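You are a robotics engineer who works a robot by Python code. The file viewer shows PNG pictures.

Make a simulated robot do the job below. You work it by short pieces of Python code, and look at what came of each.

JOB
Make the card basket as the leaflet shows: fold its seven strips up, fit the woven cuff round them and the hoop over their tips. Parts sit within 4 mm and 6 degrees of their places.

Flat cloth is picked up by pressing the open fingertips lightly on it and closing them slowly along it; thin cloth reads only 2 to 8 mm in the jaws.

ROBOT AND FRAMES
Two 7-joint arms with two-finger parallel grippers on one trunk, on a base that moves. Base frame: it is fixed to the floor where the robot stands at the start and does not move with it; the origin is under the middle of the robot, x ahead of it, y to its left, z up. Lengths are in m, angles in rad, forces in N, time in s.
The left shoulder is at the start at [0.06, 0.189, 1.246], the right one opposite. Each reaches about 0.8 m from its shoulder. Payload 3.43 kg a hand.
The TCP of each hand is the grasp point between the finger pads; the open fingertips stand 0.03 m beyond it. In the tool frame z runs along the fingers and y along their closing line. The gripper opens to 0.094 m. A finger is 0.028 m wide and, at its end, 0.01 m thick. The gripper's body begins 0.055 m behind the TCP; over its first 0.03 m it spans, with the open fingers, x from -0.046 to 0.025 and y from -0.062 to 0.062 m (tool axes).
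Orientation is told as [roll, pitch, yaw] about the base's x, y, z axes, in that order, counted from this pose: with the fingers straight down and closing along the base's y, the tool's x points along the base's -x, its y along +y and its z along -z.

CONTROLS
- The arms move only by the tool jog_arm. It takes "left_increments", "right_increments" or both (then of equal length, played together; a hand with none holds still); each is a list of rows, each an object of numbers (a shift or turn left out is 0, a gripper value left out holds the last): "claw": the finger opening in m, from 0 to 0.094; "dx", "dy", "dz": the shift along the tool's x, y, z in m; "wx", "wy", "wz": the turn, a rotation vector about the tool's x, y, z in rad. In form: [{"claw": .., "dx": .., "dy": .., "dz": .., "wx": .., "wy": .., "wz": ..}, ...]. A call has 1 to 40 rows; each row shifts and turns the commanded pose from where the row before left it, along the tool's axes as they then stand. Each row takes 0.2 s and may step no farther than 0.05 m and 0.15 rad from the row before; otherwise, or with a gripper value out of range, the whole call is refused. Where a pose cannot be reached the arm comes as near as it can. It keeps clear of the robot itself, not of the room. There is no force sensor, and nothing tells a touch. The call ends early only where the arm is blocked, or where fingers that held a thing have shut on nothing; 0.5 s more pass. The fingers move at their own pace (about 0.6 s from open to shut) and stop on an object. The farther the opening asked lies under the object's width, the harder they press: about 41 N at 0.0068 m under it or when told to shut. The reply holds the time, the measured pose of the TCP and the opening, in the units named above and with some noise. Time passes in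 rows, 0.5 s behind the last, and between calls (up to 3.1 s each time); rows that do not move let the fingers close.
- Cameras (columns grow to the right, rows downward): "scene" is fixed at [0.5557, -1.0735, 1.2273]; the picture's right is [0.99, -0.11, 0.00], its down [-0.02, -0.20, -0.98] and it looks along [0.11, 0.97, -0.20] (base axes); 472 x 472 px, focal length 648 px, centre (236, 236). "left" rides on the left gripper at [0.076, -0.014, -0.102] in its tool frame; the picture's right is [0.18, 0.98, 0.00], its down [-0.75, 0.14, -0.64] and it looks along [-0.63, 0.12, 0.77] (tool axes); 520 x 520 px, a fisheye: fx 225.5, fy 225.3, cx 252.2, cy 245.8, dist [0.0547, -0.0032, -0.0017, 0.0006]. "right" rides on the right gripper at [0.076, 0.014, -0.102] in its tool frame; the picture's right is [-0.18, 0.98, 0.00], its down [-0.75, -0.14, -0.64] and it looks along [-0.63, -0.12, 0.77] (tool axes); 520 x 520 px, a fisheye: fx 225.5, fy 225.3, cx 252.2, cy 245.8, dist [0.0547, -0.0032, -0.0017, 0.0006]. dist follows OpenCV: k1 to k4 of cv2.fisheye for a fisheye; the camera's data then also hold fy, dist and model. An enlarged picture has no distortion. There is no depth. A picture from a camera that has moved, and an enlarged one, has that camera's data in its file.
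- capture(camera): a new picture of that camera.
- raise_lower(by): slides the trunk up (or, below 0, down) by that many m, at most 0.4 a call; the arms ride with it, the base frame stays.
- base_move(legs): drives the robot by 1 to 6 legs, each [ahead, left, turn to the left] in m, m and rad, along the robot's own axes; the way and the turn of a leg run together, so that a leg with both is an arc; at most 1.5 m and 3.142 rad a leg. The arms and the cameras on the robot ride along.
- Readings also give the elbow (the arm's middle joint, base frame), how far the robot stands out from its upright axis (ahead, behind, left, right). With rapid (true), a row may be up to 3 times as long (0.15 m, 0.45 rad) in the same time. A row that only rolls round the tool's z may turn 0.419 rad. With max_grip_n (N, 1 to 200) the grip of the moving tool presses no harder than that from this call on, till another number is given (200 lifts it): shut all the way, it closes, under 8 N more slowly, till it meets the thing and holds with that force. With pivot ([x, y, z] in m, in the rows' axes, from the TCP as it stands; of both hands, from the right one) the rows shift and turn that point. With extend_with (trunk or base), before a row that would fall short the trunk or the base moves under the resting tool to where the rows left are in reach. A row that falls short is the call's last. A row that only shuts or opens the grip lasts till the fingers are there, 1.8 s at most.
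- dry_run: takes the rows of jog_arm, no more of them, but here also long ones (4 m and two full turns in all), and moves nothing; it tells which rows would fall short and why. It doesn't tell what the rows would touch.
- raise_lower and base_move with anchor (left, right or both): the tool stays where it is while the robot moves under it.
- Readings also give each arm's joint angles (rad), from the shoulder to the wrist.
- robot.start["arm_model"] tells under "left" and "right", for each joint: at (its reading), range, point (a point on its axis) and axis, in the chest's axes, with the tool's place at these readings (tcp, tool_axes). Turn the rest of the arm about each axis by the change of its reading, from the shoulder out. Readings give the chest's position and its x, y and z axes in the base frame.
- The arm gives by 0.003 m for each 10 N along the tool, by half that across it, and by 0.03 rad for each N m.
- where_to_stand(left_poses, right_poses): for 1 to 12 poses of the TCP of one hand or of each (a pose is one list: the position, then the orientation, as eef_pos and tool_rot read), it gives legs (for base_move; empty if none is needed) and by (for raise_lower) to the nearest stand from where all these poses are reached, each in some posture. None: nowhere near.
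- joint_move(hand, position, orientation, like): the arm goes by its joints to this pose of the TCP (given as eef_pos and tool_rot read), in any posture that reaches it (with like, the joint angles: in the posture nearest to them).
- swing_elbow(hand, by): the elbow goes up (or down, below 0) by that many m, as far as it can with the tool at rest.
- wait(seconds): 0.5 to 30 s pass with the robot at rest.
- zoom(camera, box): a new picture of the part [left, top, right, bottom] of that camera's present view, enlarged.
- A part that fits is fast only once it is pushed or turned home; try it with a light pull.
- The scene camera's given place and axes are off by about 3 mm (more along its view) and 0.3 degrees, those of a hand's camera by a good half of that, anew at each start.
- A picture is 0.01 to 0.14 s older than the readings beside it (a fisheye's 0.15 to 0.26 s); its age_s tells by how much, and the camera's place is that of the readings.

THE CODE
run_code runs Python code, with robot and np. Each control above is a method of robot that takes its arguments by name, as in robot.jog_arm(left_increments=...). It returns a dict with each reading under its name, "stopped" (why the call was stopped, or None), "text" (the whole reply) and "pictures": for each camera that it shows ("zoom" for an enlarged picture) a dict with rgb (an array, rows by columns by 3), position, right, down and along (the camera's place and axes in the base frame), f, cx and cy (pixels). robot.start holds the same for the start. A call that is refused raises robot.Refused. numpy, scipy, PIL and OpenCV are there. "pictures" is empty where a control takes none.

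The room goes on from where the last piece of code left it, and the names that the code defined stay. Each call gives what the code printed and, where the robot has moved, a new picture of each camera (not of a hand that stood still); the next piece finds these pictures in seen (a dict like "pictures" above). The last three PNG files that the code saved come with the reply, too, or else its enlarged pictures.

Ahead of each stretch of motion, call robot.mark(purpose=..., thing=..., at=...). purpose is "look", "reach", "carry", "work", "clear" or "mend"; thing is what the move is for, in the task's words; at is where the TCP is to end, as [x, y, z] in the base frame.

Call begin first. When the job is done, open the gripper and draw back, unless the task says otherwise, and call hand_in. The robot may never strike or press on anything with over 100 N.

Request:
begin()

```text
The code runs in /workdir/runs/start0.
clock: 0.0
left_eef_pos: [0.3229, 0.4326, 1.122]
left_tool_rot: [0.001, 0.002, 0.003]
left_gripper_width: 0.0941
left_joint angles: [0.75, 0.3, 0.246, 1.909, 0.0, 0.686, -0.75]
left_elbow: [0.175, 0.2942, 1.5145]
right_eef_pos: [0.3354, -0.1032, 1.0429]
right_tool_rot: [-0.003, 0.002, 0.0]
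right_gripper_width: 0.0939
right_joint angles: [-0.302, 0.265, 0.452, 2.119, 0.0, 0.305, 0.302]
right_elbow: [0.2248, -0.1398, 1.4953]
trunk travel left (down, up): [-0.818, 0.172]
robot x, y, heading: [-0.0042, 0.0022, 0.002]
stands out: [0.384, 0.23, 0.495, 0.27]
chest position: [0.001, 0.0014, 1.2451]
chest axes: [[1.0, 0.0, -0.0011], [0.0, 1.0, -0.0009], [0.0011, 0.0009, 1.0]]
at 0 s; pictures: scene, right, left
```

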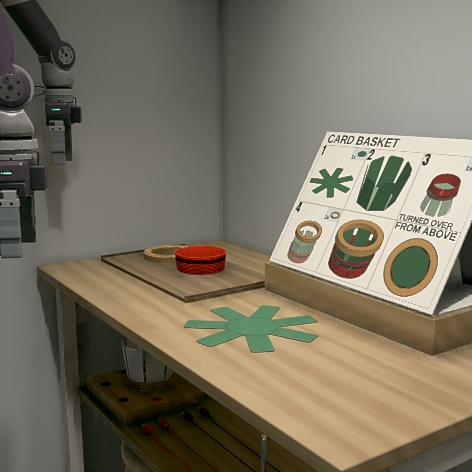

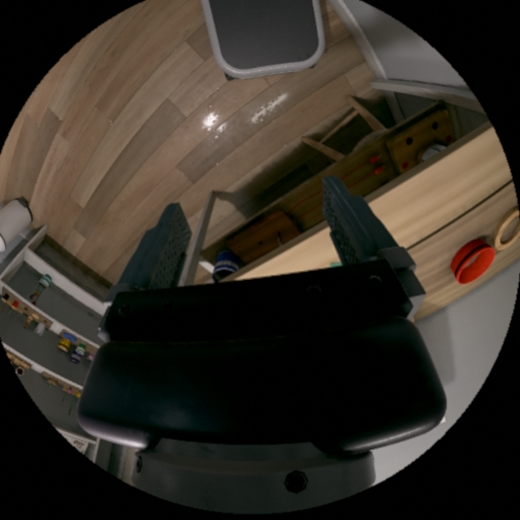

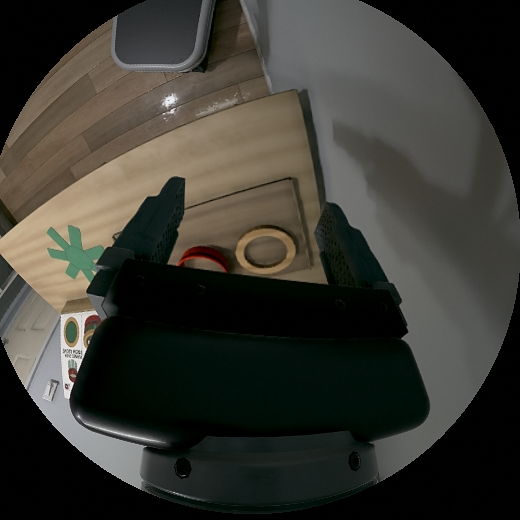

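```python
from PIL import Image
import cv2
print(robot.start.keys())
print(robot.start['arm_model'])
def save(p,name,scale=1):
    im=Image.fromarray(p['rgb'] if isinstance(p,dict) else p)
    if scale!=1: im=im.resize((int(im.width*scale),int(im.height*scale)),Image.LANCZOS)
    im.save(name)
z=robot.zoom(camera='scene',box=[265,120,472,327])
print(z['text']); print({k:v for k,v in z['pictures']['zoom'].items() if k!='rgb'}, z['pictures']['zoom']['rgb'].shape)
save(z['pictures']['zoom'],'a.png',2)
z2=robot.zoom(camera='scene',box=[130,210,240,320]);save(z2['pictures']['zoom'],'b.png',2)
z3=robot.zoom(camera='scene',box=[175,255,325,405]);save(z3['pictures']['zoom'],'c.png',2)
```

```text
dict_keys(['stopped', 'text', 'clock', 'left_eef_pos', 'left_tool_rot', 'left_gripper_width', 'left_joint angles', 'left_elbow', 'right_eef_pos', 'right_tool_rot', 'right_gripper_width', 'right_joint angles', 'right_elbow', 'trunk travel left (down, up)', 'robot x, y, heading', 'stands out', 'chest position', 'chest axes', 'pictures', 'arm_model'])
{'left': {'at': [0.74997, 0.30002, 0.24609, 1.90887, -0.00017, 0.68644, -0.74997], 'range': [[-2.25147, 2.25147], [-0.31416, 2.70526], [-0.45379, 1.65806], [0.03491, 2.56563], [-2.86234, 2.86234], [-2.00713, 0.95993], [-3.00197, 3.00197]], 'point': [[0.0587, 0.1878, -0.0994], [0.0586, 0.1877, 0.0006], [0.0928, 0.2195, 0.1524], [0.1747, 0.2958, 0.2702], [0.2345, 0.3515, 0.2253], [0.32, 0.4311, 0.0832], [0.3201, 0.4312, 0.0132]], 'axis': [[-0.0011, -0.0009, 1.0], [-0.6816, 0.7317, -0.0001], [-0.6816, 0.7317, -0.0001], [-0.6816, 0.7317, -0.0001], [-0.4646, -0.4327, 0.7726], [-0.6815, 0.7318, 0.0], [-0.0011, -0.001, 1.0]], 'slides': [False, False, False, False, False, False, False], 'tcp': [0.3202, 0.4313, -0.1218], 'tool_axes': [[-1.0, 0.0, -0.0011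], [0.0, 1.0, 0.001], [0.0011, 0.001, -1.0]]}, 'right': {'at': [-0.30212, 0.26546, 0.45134, 2.11953, -0.00017, 0.30508, 0.30212], 'range': [[-2.25147, 2.25147], [-0.31416, 2.70526], [-0.45379, 1.65806], [0.03491, 2.56563], [-2.86234, 2.86234], [-2.00713, 0.95993], [-3.00197, 3.00197]], 'point': [[0.0588, -0.1899, -0.0997], [0.0586, -0.19, 0.0003], [0.0982, -0.1777, 0.1535], [0.2227, -0.139, 0.2506], [0.2792, -0.1214, 0.1786], [0.3321, -0.1047, 0.0032], [0.3322, -0.1047, -0.0668]], 'axis': [[0.0011, 0.0009, -1.0], [-0.2976, 0.9547, 0.0006], [-0.2976, 0.9547, 0.0006], [-0.2976, 0.9547, 0.0006], [0.2879, 0.0903, -0.9534], [-0.2977, 0.9547, 0.0005], [0.0013, 0.001, -1.0]], 'slides': [False, False, False, False, False, False, False], 'tcp': [0.3324, -0.1046, -0.2018], 'tool_axes': [[-1.0, -0.0002, -0.0013], [-0.0002, 1.0, 0.001], [0.0013, 0.001, -1.0]]}}
2.28 times; it has an f, cx and cy of its own
{'position': array([ 0.5557, -1.0735,  1.2273]), 'right': array([ 0.9941, -0.1081,  0.    ]), 'down': array([-0.022 , -0.2025, -0.979 ]), 'along': array([ 0.1058,  0.9733, -0.2037]), 'f': 1478.5, 'cx': -66.1, 'cy': 264.5, 'age_s': 0.076} (472, 472, 3)
at 0 s; pictures: a.png, b.png, c.png
```

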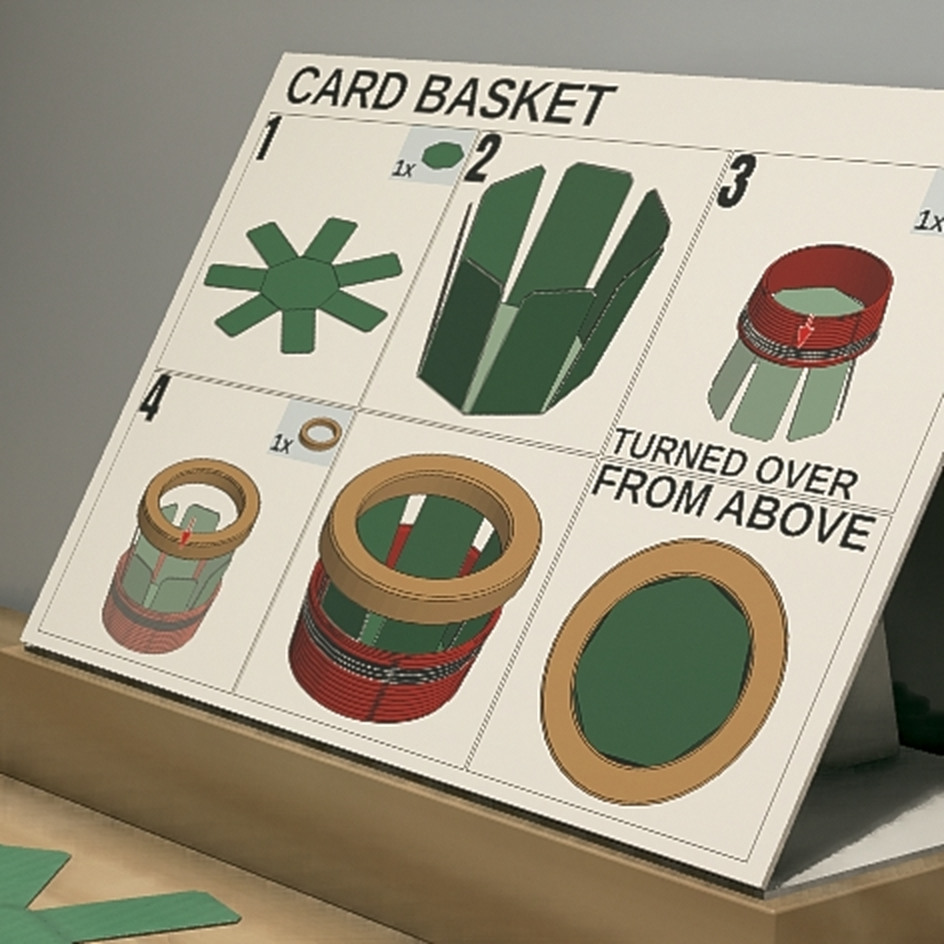

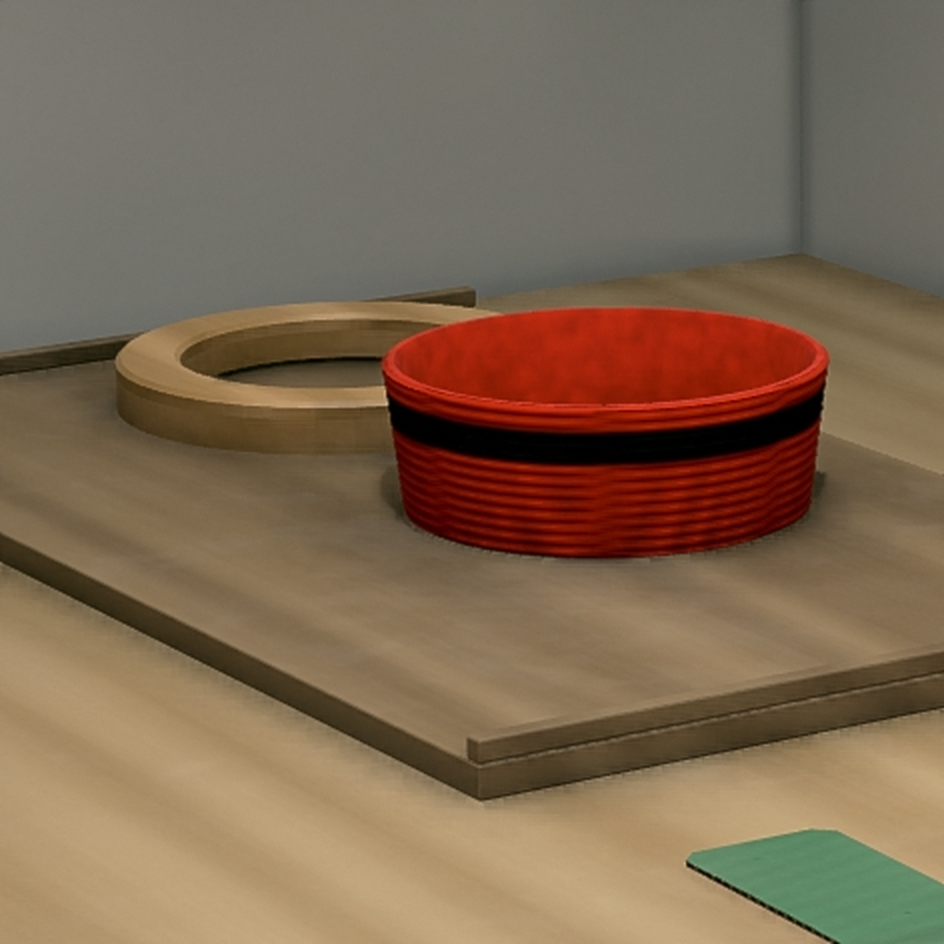

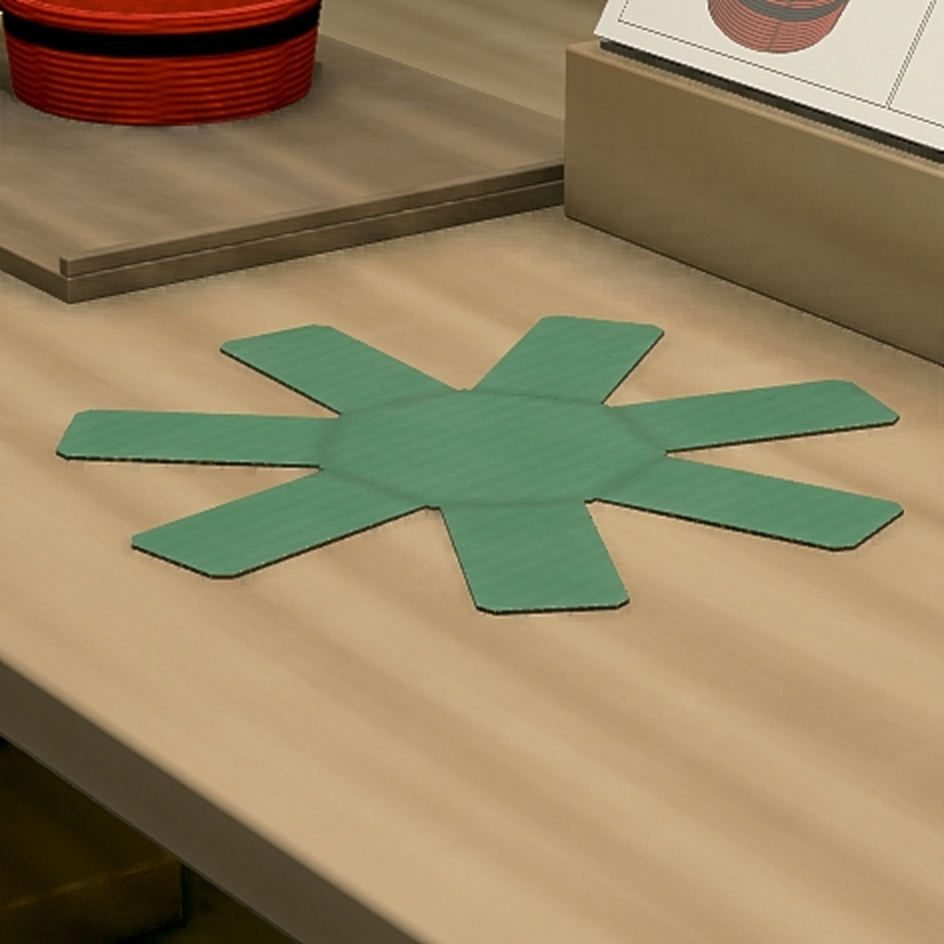

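```python
def Z(cam,box,name=None,scale=2):
    p=robot.zoom(camera=cam,box=box)['pictures']['zoom']
    if name: save(p,name,scale)
    return p
Z('scene',[392,145,472,225],'a.png');Z('scene',[270,195,350,275],'b.png');Z('scene',[320,210,400,290],'c.png');
```

```text
at 0 s; pictures: a.png, b.png, c.png
```

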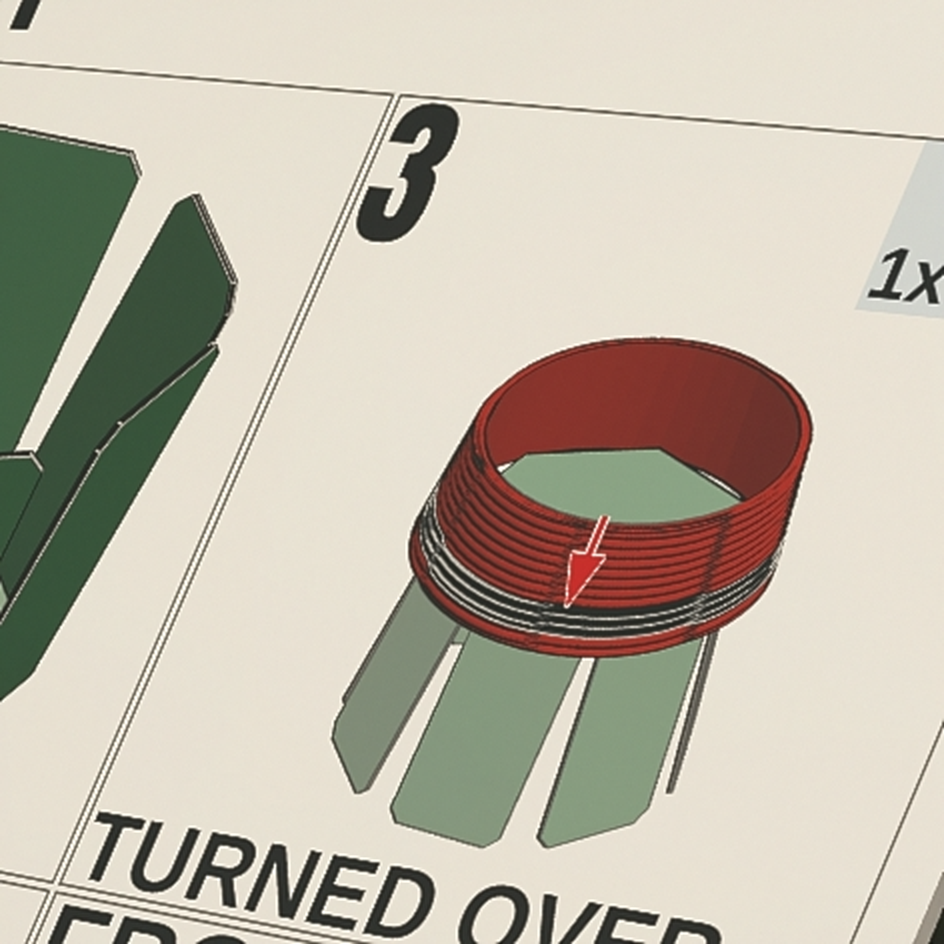

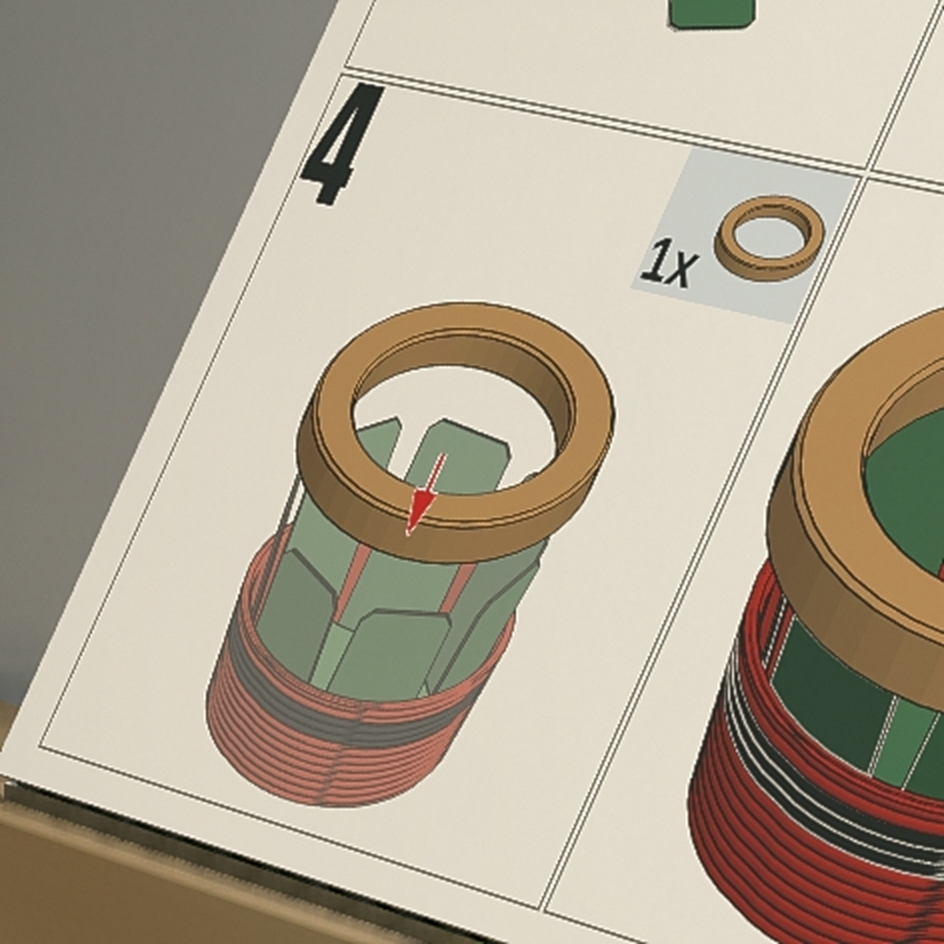

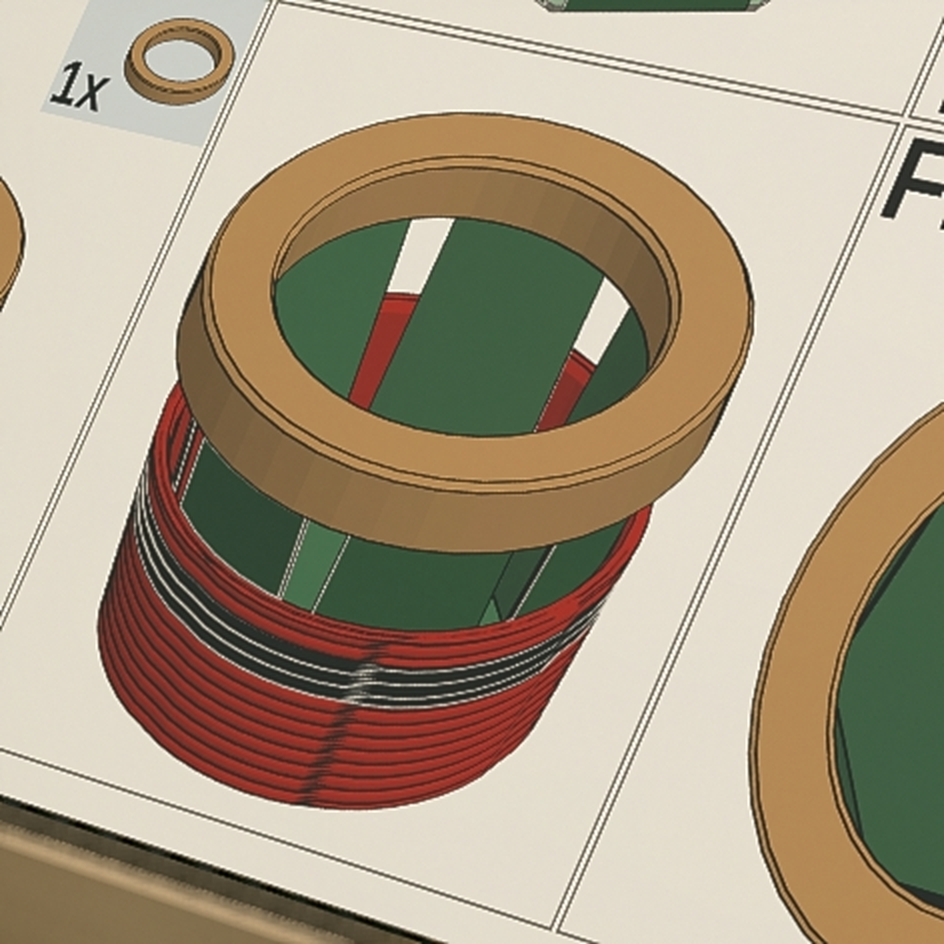

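```python
zl1=Z('left',[170,190,310,330],'a.png');zl2=Z('left',[30,205,130,305],'b.png');zr1=Z('right',[430,195,520,295],'c.png');
for p in (zl1,zl2,zr1): print({k:v for k,v in p.items() if k!='rgb'})
for c in ('left','right','scene'): print({k:v for k,v in robot.start['pictures'][c].items() if k!='rgb'})
```

```text
{'position': array([0.245 , 0.4191, 1.2251]), 'right': array([-0.186 ,  0.9825, -0.0014]), 'down': array([0.7544, 0.1437, 0.6404]), 'along': array([ 0.6295,  0.118 , -0.768 ]), 'f': 779.7, 'cx': 307.9, 'cy': 204.2, 'age_s': 0.223}
{'position': array([0.245 , 0.4191, 1.2251]), 'right': array([-0.186 ,  0.9825, -0.0014]), 'down': array([0.7544, 0.1437, 0.6404]), 'along': array([ 0.6295,  0.118 , -0.768 ]), 'f': 627.8, 'cx': 891.1, 'cy': 221.6, 'age_s': 0.223}
{'position': array([ 0.2592, -0.0889,  1.1446]), 'right': array([ 0.1823,  0.9832, -0.0019]), 'down': array([ 0.7553, -0.1388,  0.6405]), 'along': array([ 0.6295, -0.1182, -0.768 ]), 'f': 121.2, 'cx': 259.8, 'cy': 259.8, 'age_s': 0.21}
{'position': array([0.245 , 0.4191, 1.2251]), 'right': array([-0.186 ,  0.9825, -0.0014]), 'down': array([0.7544, 0.1437, 0.6404]), 'along': array([ 0.6295,  0.118 , -0.768 ]), 'f': 225.5, 'cx': 252.2, 'cy': 245.8, 'fy': 225.3, 'dist': array([ 0.0547, -0.0032, -0.0017,  0.0006]), 'model': 'fisheye', 'age_s': 0.223}
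{'position': array([ 0.2592, -0.0889,  1.1446]), 'right': array([ 0.1823,  0.9832, -0.0019]), 'down': array([ 0.7553, -0.1388,  0.6405]), 'along': array([ 0.6295, -0.1182, -0.768 ]), 'f': 225.5, 'cx': 252.2, 'cy': 245.8, 'fy': 225.3, 'dist': array([ 0.0547, -0.0032, -0.0017,  0.0006]), 'model': 'fisheye', 'age_s': 0.21}
{'position': array([ 0.5557, -1.0735,  1.2273]), 'right': array([ 0.9941, -0.1081,  0.    ]), 'down': array([-0.022 , -0.2025, -0.979 ]), 'along': array([ 0.1058,  0.9733, -0.2037]), 'f': 648.4, 'cx': 236.0, 'cy': 236.0, 'age_s': 0.076}
at 0 s; pictures: a.png, b.png, c.png
```

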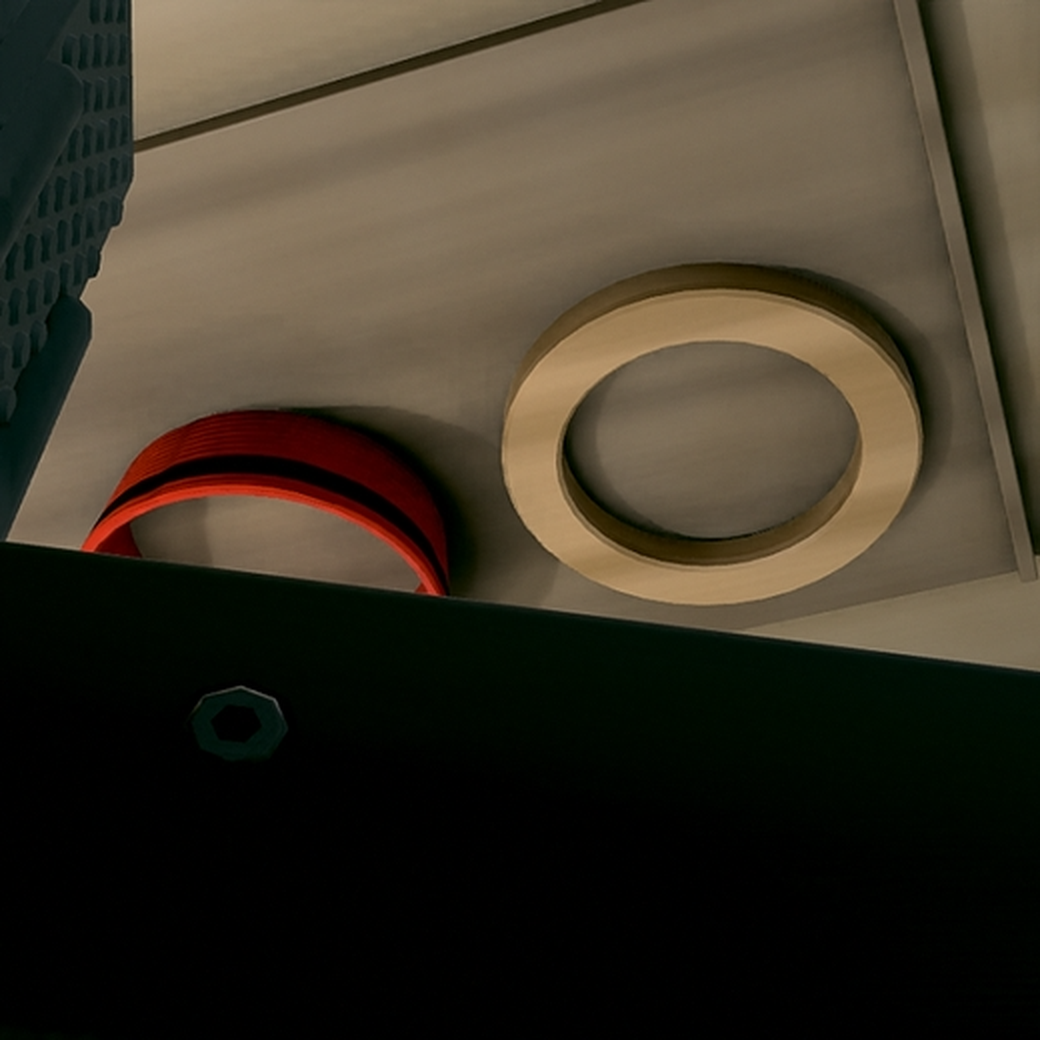

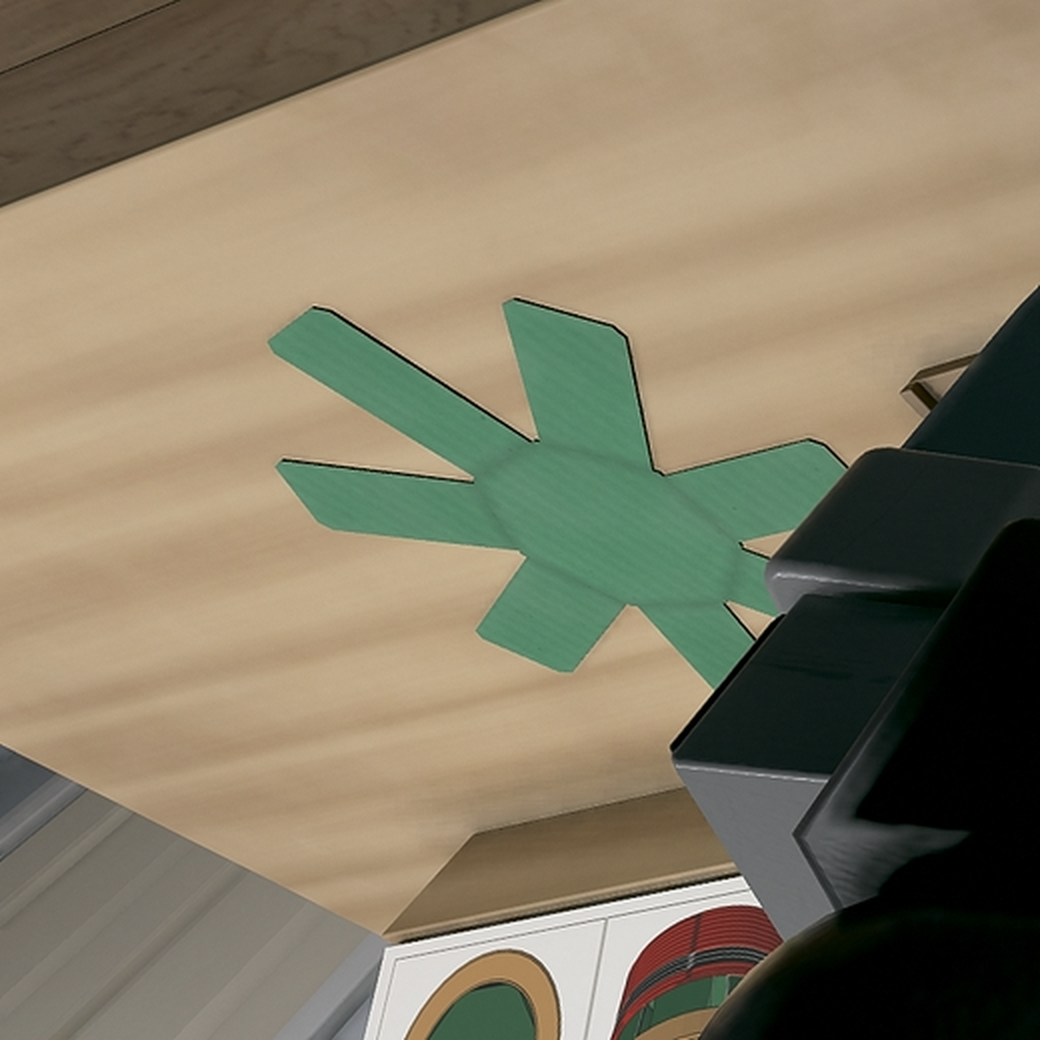

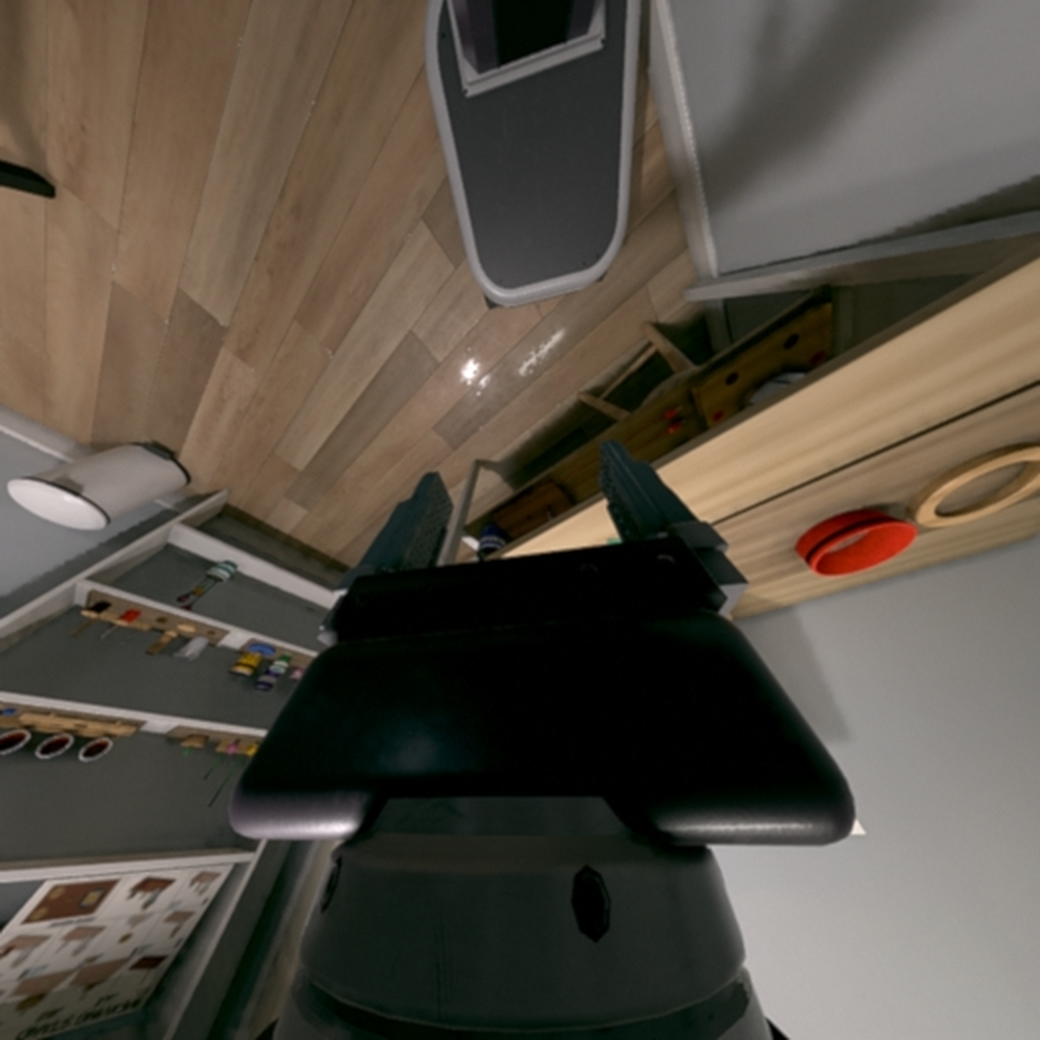

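```python
from scipy.spatial.transform import Rotation as Rot
from scipy.optimize import least_squares
np.set_printoptions(precision=4,suppress=True,linewidth=150)
def camR(p):
    R=np.array([p['right'],p['down'],p['along']],float).T
    u,s,vt=np.linalg.svd(R); return u@vt
def ray(p,u,v,scale=1):
    if scale!=1: u=(u+0.5)/scale-0.5; v=(v+0.5)/scale-0.5
    if p.get('model')=='fisheye':
        K=np.array([[p['f'],0,p['cx']],[0,p['fy'],p['cy']],[0,0,1.]])
        x=(u-p['cx'])/p['f'];y=(v-p['cy'])/p['fy'];td=np.hypot(x,y);t=td;k=p['dist']
        for i in range(20): t=td/(1+k[0]*t**2+k[1]*t**4+k[2]*t**6+k[3]*t**8)
        d=np.array([x/td*np.sin(t),y/td*np.sin(t),np.cos(t)])
    else:
        d=np.array([(u-p['cx'])/p['f'],(v-p['cy'])/p.get('fy',p['f']),1.])
    d=camR(p)@d
    return np.array(p['position'],float),d/np.linalg.norm(d)
def proj(p,X,scale=1):
    X=np.atleast_2d(X);c=(X-p['position'])@camR(p)
    if p.get('model')=='fisheye':
        r=np.hypot(c[:,0],c[:,1]);t=np.arctan2(r,c[:,2]);k=p['dist']
        td=t*(1+k[0]*t**2+k[1]*t**4+k[2]*t**6+k[3]*t**8)
        uv=np.c_[p['cx']+p['f']*td*c[:,0]/r,p['cy']+p['fy']*td*c[:,1]/r]
    else: uv=np.c_[p['cx']+p['f']*c[:,0]/c[:,2],p['cy']+p['f']*c[:,1]/c[:,2]]
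    return (uv+0.5)*scale-0.5
def tri(*rays):
    A=np.zeros((3,3));b=np.zeros(3)
    for o,d in rays:
        M=np.eye(3)-np.outer(d,d);A+=M;b+=M@o
    X=np.linalg.solve(A,b)
    return X,[np.linalg.norm(np.cross(X-o,d)) for o,d in rays]
def onz(p,u,v,z,scale=1):
    o,d=ray(p,u,v,scale);return o+d*(z-o[2])/d[2]
zs3=z3['pictures']['zoom'];zs2=z2['pictures']['zoom']
# inner corners of star
S=[(320,466),(433,506),(591,499),(667,453),(609,405),(466,390),(340,413)]
L=[(659,472),(537,441),(474,481),(523,552),(632,604),(726,603),(742,545)]
for s,l in zip(S,L): print(tri(ray(zs3,*s,2),ray(zl2,*l,2)))
print('tray corner',tri(ray(zs3,62,260,2),ray(zl2,912,376,2)))
```

```text
(array([0.6613, 0.0257, 0.8318]), [np.float64(0.006086662594551451), np.float64(0.00608666259455169)])
(array([ 0.6765, -0.0282,  0.8286]), [np.float64(0.008412070004807655), np.float64(0.008412070004807523)])
(array([ 0.7094, -0.0615,  0.8357]), [np.float64(0.015997996976533025), np.float64(0.01599799697653316)])
(array([ 0.7354, -0.0471,  0.8447]), [np.float64(0.0122385405425938), np.float64(0.012238540542594116)])
(array([0.7355, 0.0013, 0.8508]), [np.float64(0.0004560209704958206), np.float64(0.0004560209704958891)])
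(array([0.7091, 0.0476, 0.8499]), [np.float64(0.01151665598528319), np.float64(0.011516655985282991)])
(array([0.6757, 0.0592, 0.842 ]), [np.float64(0.0142811895365494), np.float64(0.014281189536549135)])
tray corner (array([0.5851, 0.1512, 0.8504]), [np.float64(0.0034441769310510984), np.float64(0.0034441769310511734)])
at 0 s; pictures: none, as the robot has not moved
```

```python
for k in (-1,1):
    print(k)
    for i,s in enumerate(S): print(tri(ray(zs3,*s,2),ray(zl2,*L[(i+k)%7],2)))
```

```text
-1
(array([0.6747, 0.0541, 0.8333]), [np.float64(0.021817974516914806), np.float64(0.02181797451691492)])
(array([0.686 , 0.0092, 0.8192]), [np.float64(0.0016552855299135725), np.float64(0.0016552855299137037)])
(array([ 0.7056, -0.0442,  0.8234]), [np.float64(0.024768191316806423), np.float64(0.02476819131680622)])
(array([ 0.7212, -0.0643,  0.8404]), [np.float64(0.027422307967751018), np.float64(0.02742230796775105)])
(array([ 0.7219, -0.0344,  0.8549]), [np.float64(0.011679283323617737), np.float64(0.01167928332361775)])
(array([0.7051, 0.0186, 0.8597]), [np.float64(0.011180140544840728), np.float64(0.011180140544840565)])
(array([0.6831, 0.0572, 0.8521]), [np.float64(0.026115638335041734), np.float64(0.026115638335041637)])
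1
(array([ 0.653 , -0.0107,  0.8403]), [np.float64(0.0006381180692989317), np.float64(0.0006381180692989614)])
(array([ 0.6805, -0.045 ,  0.8405]), [np.float64(0.00025286349792473533), np.float64(0.0002528634979248689)])
(array([ 0.723 , -0.0443,  0.8402]), [np.float64(0.000767189115175026), np.float64(0.0007671891151753682)])
(array([ 0.7498, -0.0107,  0.8402]), [np.float64(0.0007109852083624967), np.float64(0.0007109852083621801)])
(array([0.7405, 0.0312, 0.8403]), [np.float64(0.0004273633206209175), np.float64(0.00042736332062080014)])
(array([0.7012, 0.0497, 0.8398]), [np.float64(0.0007794515920882479), np.float64(0.00077945159208831)])
(array([0.6622, 0.031 , 0.8405]), [np.float64(0.001123761999769941), np.float64(0.0011237619997701486)])
at 0 s; pictures: none, as the robot has not moved
```

```python
def rect(p,z,x0,x1,y0,y1,res,grid=0.05):
    # up = +x, left = +y
    xs=np.arange(x1,x0,-res);ys=np.arange(y1,y0,-res)
    X,Y=np.meshgrid(xs,ys,indexing='ij')
    uv=proj(p,np.c_[X.ravel(),Y.ravel(),np.full(X.size,z)]).astype(np.float32)
    im=cv2.remap(np.ascontiguousarray(p['rgb']),uv[:,0].reshape(X.shape),uv[:,1].reshape(X.shape),cv2.INTER_CUBIC)
    if grid:
        for x in np.arange(np.ceil(x0/grid)*grid,x1,grid):
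            r=int(round((x1-x)/res));cv2.line(im,(0,r),(im.shape[1],r),(0,0,255),1);cv2.putText(im,'%.2f'%x,(2,r-2),0,0.45,(255,255,255),1)
        for y in np.arange(np.ceil(y0/grid)*grid,y1,grid):
            c=int(round((y1-y)/res));cv2.line(im,(c,0),(c,im.shape[0]),(0,0,255),1);cv2.putText(im,'%.2f'%y,(c+2,12),0,0.45,(255,255,255),1)
    return im
save(rect(zs3,0.8403,0.55,0.85,-0.15,0.15,0.0003),'a.png')
zall=Z('scene',[30,80,422,472])
save(rect(robot.start['pictures']['scene'],0.839,0.3,1.2,-0.6,0.8,0.0013,0.1),'b.png')
save(rect(robot.start['pictures']['left'],0.839,0.0,1.2,-0.6,0.8,0.0013,0.1),'c.png')
```

```text
at 0 s; pictures: a.png, b.png, c.png
```

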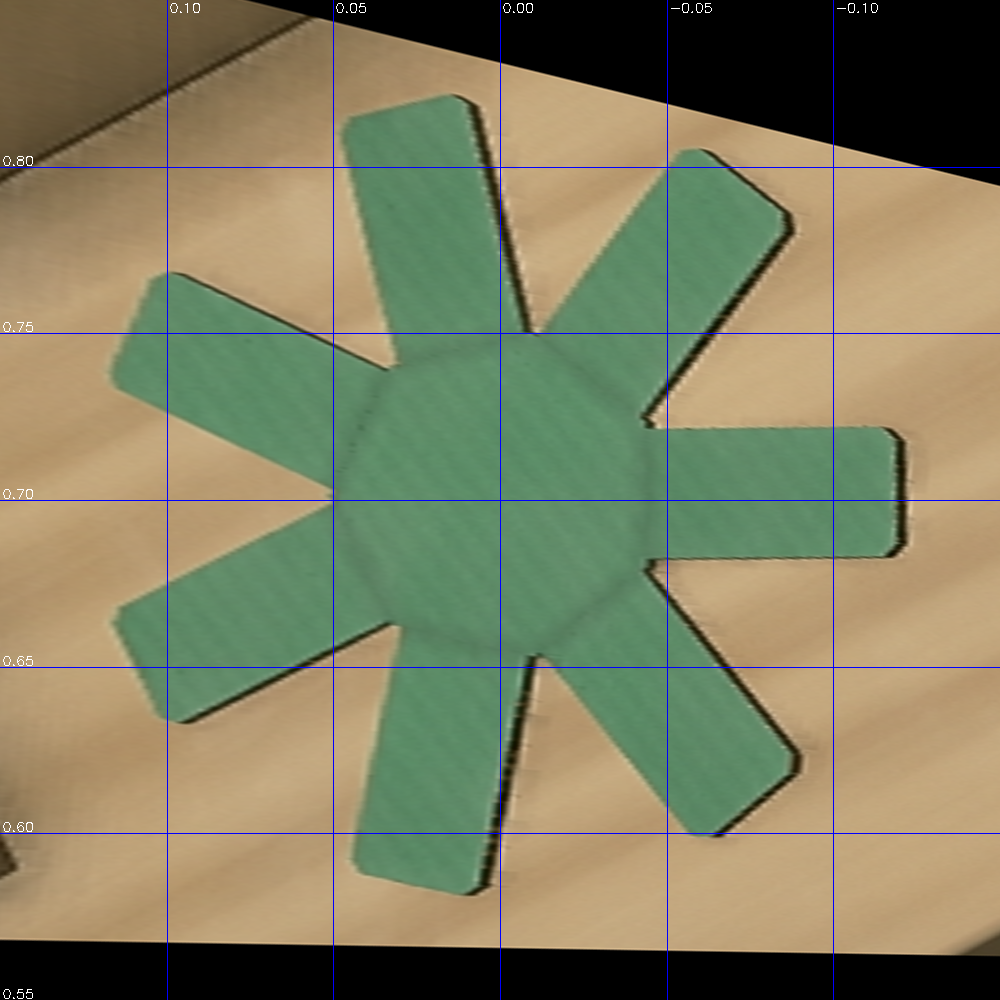

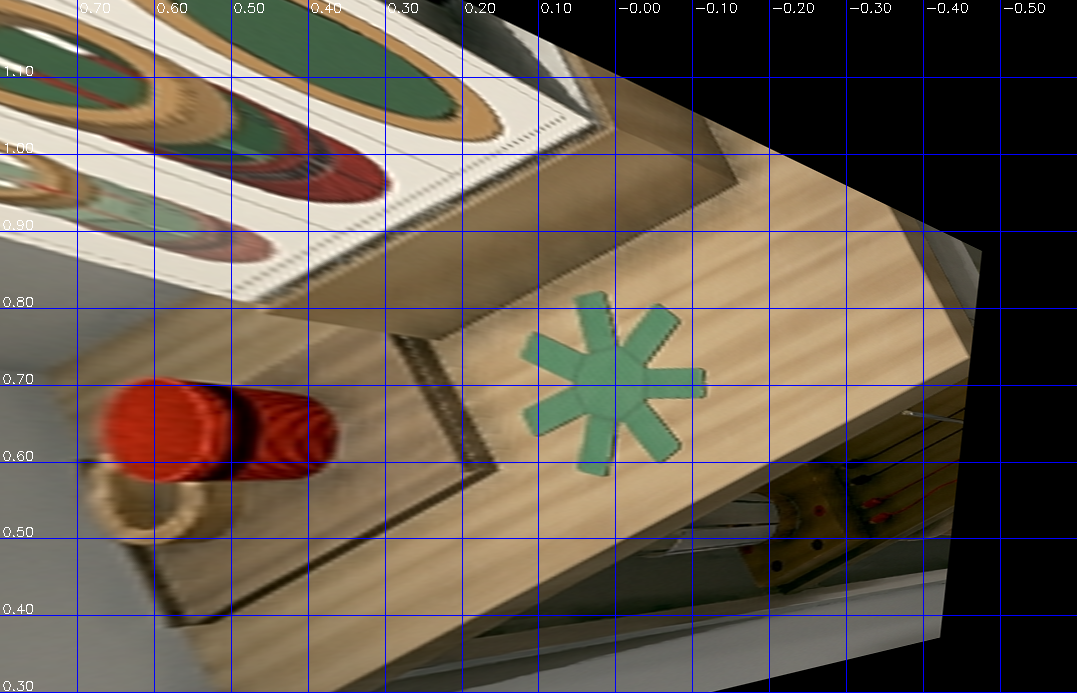

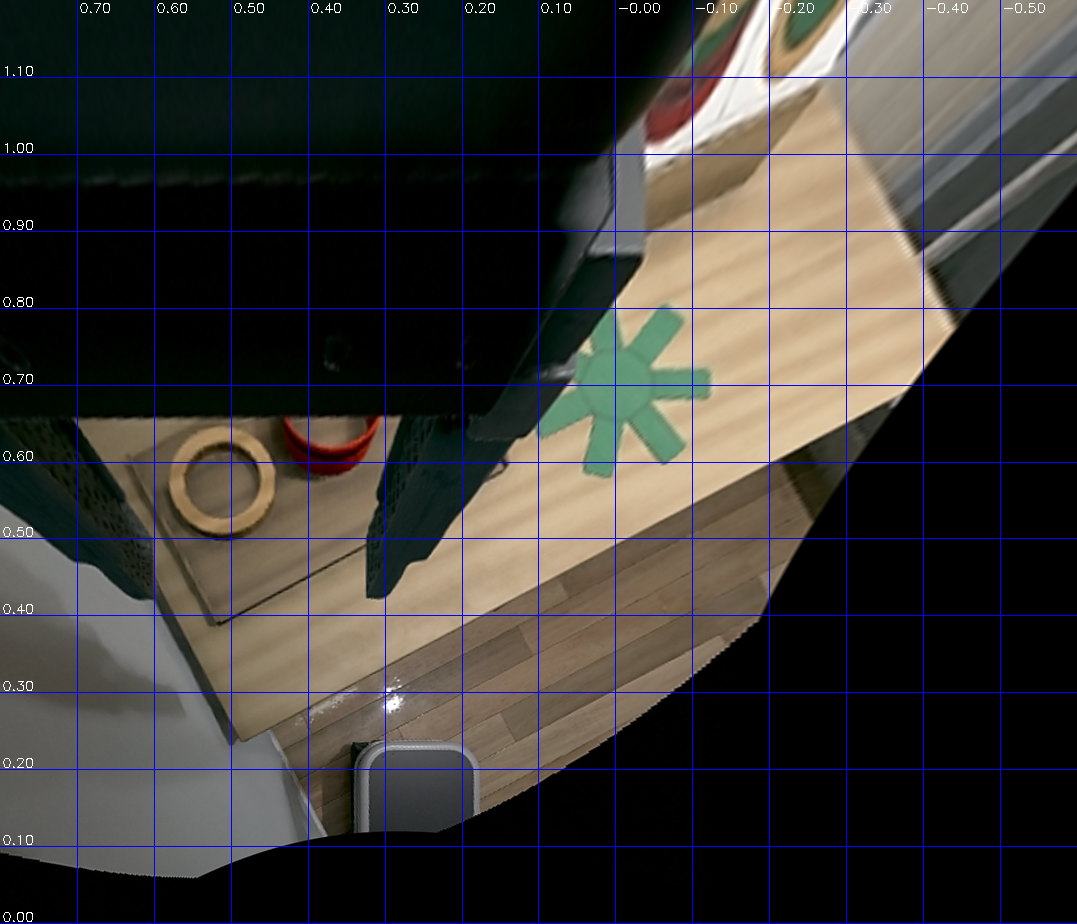

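```python
zc=Z('scene',[160,220,240,300],'a.png');zh=Z('scene',[130,215,210,295],'b.png')
zrr=Z('right',[440,225,505,290],'c.png')
print({k:v for k,v in zrr.items() if k!='rgb'})
pl=robot.start['pictures']['left'];ps=robot.start['pictures']['scene'];pr=robot.start['pictures']['right']
print('wall foot',onz(pl,268,90,0),onz(pl,240,5,0),onz(pr,375,80,0),onz(pr,330,5,0))
print('table corners',tri(ray(pl,296,90),ray(ps,37,266)))
```

```text
{'position': array([ 0.2592, -0.0889,  1.1446]), 'right': array([ 0.1823,  0.9832, -0.0019]), 'down': array([ 0.7553, -0.1388,  0.6405]), 'along': array([ 0.6295, -0.1182, -0.768 ]), 'f': 662.9, 'cx': -691.0, 'cy': 203.1, 'age_s': 0.21}
wall foot [0.2538 0.4981 0.    ] [-0.1454  0.2869  0.    ] [0.2804 0.5069 0.    ] [-0.0859  0.3177  0.    ]
table corners (array([0.2398, 0.4874, 0.8374]), [np.float64(0.002307306850949007), np.float64(0.002307306850949002)])
at 0 s; pictures: a.png, b.png, c.png
```

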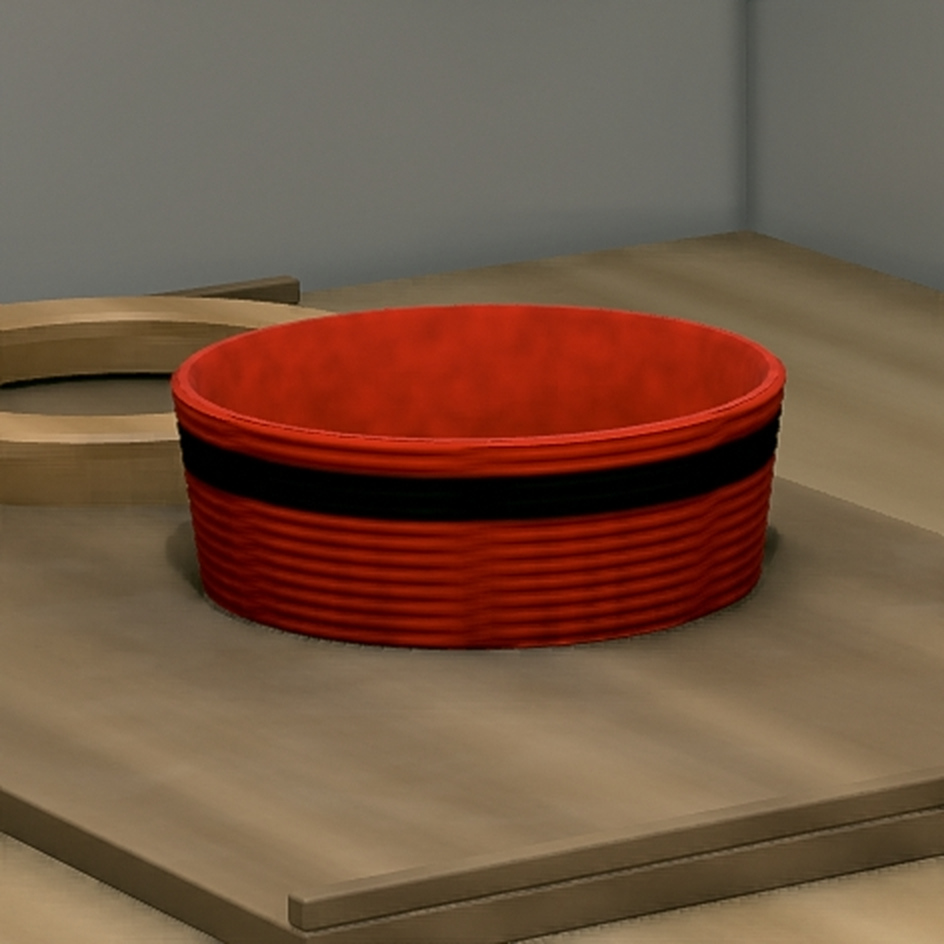

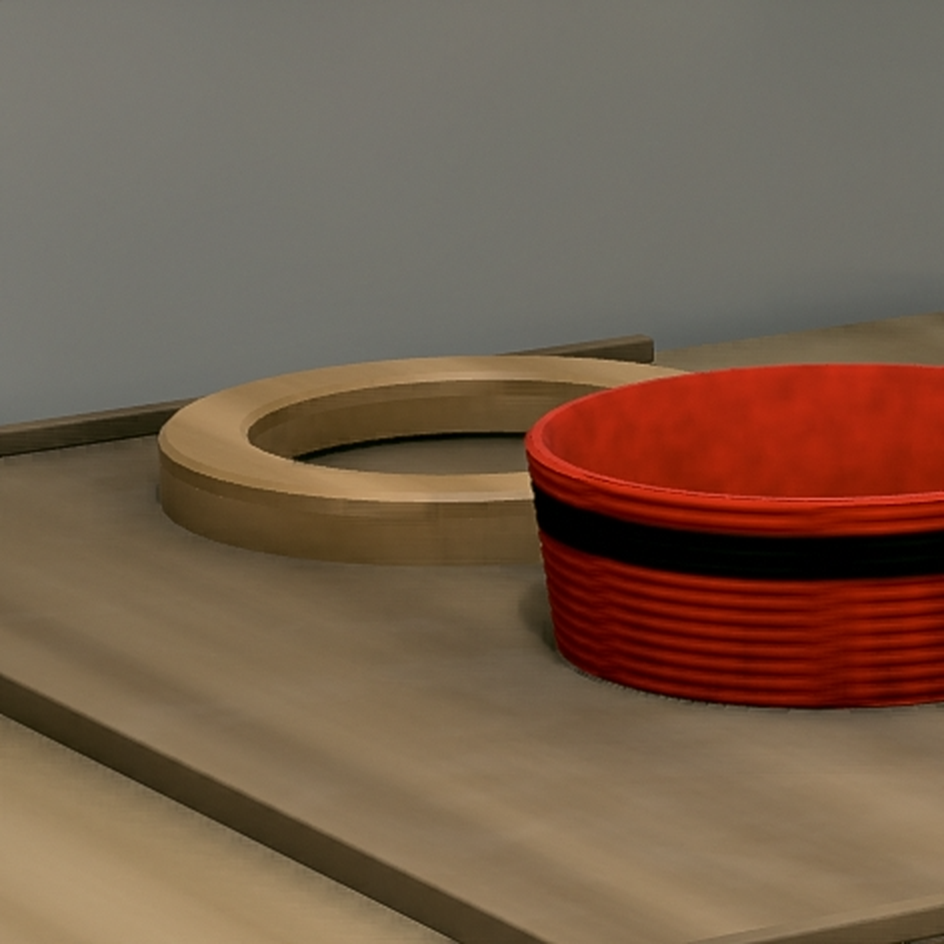

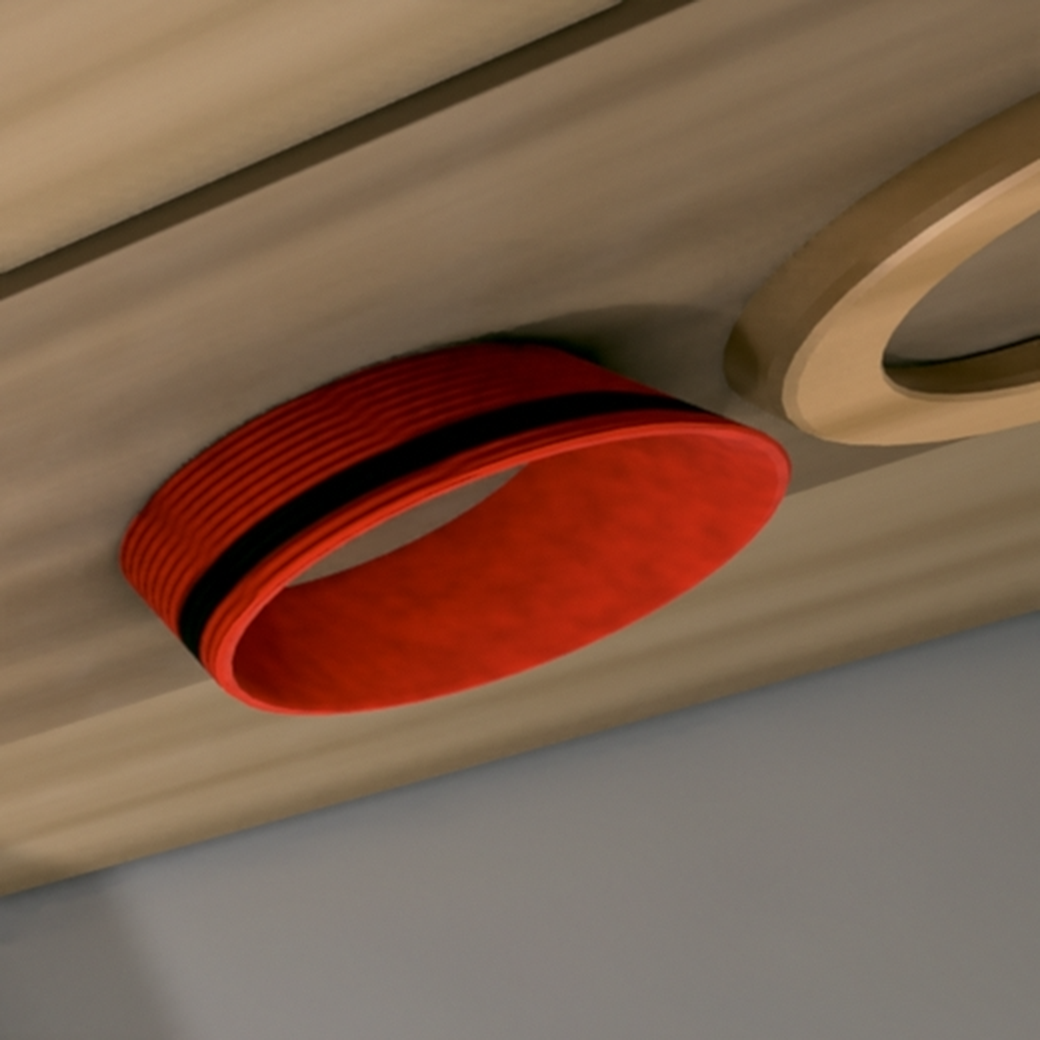

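```python
def fitcirc(obs,x0,fixz=None):
    def f(x):
        z=x[2] if fixz is None else fixz
        r=[]
        for p,pts in obs:
            th=np.linspace(0,2*np.pi,1500)
            uv=proj(p,np.c_[x[0]+x[3]*np.cos(th),x[1]+x[3]*np.sin(th),np.full(th.size,z)],2)
            for q in pts:
                d=np.hypot(*(uv-q).T);i=min(max(d.argmin(),1),len(th)-2)
                t=uv[i+1]-uv[i-1];t/=np.linalg.norm(t)
                e=np.array(q)-uv[i];r.append(t[0]*e[1]-t[1]*e[0])
        if fixz is not None: r.append((x[2]-fixz)*1e4)
        return np.array(r)
    s=least_squares(f,x0,x_scale=0.001,diff_step=1e-5);return s.x,np.abs(s.fun).max()
print('cuff top',fitcirc([(zc,[(172,378),(786,372),(480,304),(480,446),(300,318),(660,318)]),(zrr,[(791,468),(330,715),(560,657),(700,581),(212,665),(680,420),(450,465)]),(zl1,[(84,548),(235,483),(440,590)])],[0.64,0.38,0.89,0.06]))
print('cuff top inner',fitcirc([(zc,[(191,378),(769,372),(480,438)]),(zrr,[(232,665),(779,470),(680,431),(400,513)]),(zl1,[(240,497),(420,590)])],[0.64,0.38,0.89,0.06]))
print('cuff bot',fitcirc([(zc,[(204,590),(490,649),(760,585),(300,633),(670,631)]),(zrr,[(121,555),(250,420),(400,360),(500,341)]),(zl1,[(260,411),(160,438),(380,443)])],[0.64,0.38,0.85,0.055]))
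print('hoop top',fitcirc([(zh,[(159,447),(430,503),(450,355),(250,375),(250,489)]),(zl1,[(502,450),(923,440),(710,604),(720,289),(560,558),(870,545)])],[0.55,0.51,0.865,0.065]))
print('hoop top in',fitcirc([(zh,[(249,437),(470,379),(450,474)]),(zl1,[(559,450),(862,440),(710,566),(720,341)])],[0.55,0.51,0.865,0.045]))
print('hoop bot',fitcirc([(zh,[(160,505),(430,565),(250,550)]),(zl1,[(720,263),(600,295),(850,300)]),(zrr,[(724,360),(850,205),(1000,112)])],[0.55,0.51,0.85,0.065]))
print('hoop bot in',fitcirc([(zh,[(300,456),(400,437),(500,431)]),(zl1,[(710,538),(600,500),(820,505),(566,440)])],[0.55,0.51,0.85,0.045]))
```

```text
cuff top (array([0.6302, 0.3777, 0.888 , 0.0607]), np.float64(14.295816516255691))
cuff top inner (array([0.6311, 0.3787, 0.8892, 0.0569]), np.float64(10.553789892661493))
cuff bot (array([0.6311, 0.379 , 0.8478, 0.0556]), np.float64(7.497549727604385))
hoop top (array([0.5582, 0.5082, 0.8621, 0.065 ]), np.float64(8.42390672128073))
hoop top in (array([0.5592, 0.5079, 0.8623, 0.0464]), np.float64(8.442283321579886))
hoop bot (array([0.5597, 0.5093, 0.8463, 0.0643]), np.float64(5.7911358092339915))
hoop bot in (array([0.5583, 0.5097, 0.8487, 0.0469]), np.float64(3.662213183590503))
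at 0 s; pictures: none, as the robot has not moved
```

```python
zf=Z('scene',[0,160,105,265],'a.png');zf2=Z('left',[90,160,220,290],'b.png');zt=Z('scene',[235,320,295,380],'c.png')
print(zt['f'])
```

```text
5100.8
at 0 s; pictures: a.png, b.png, c.png
```

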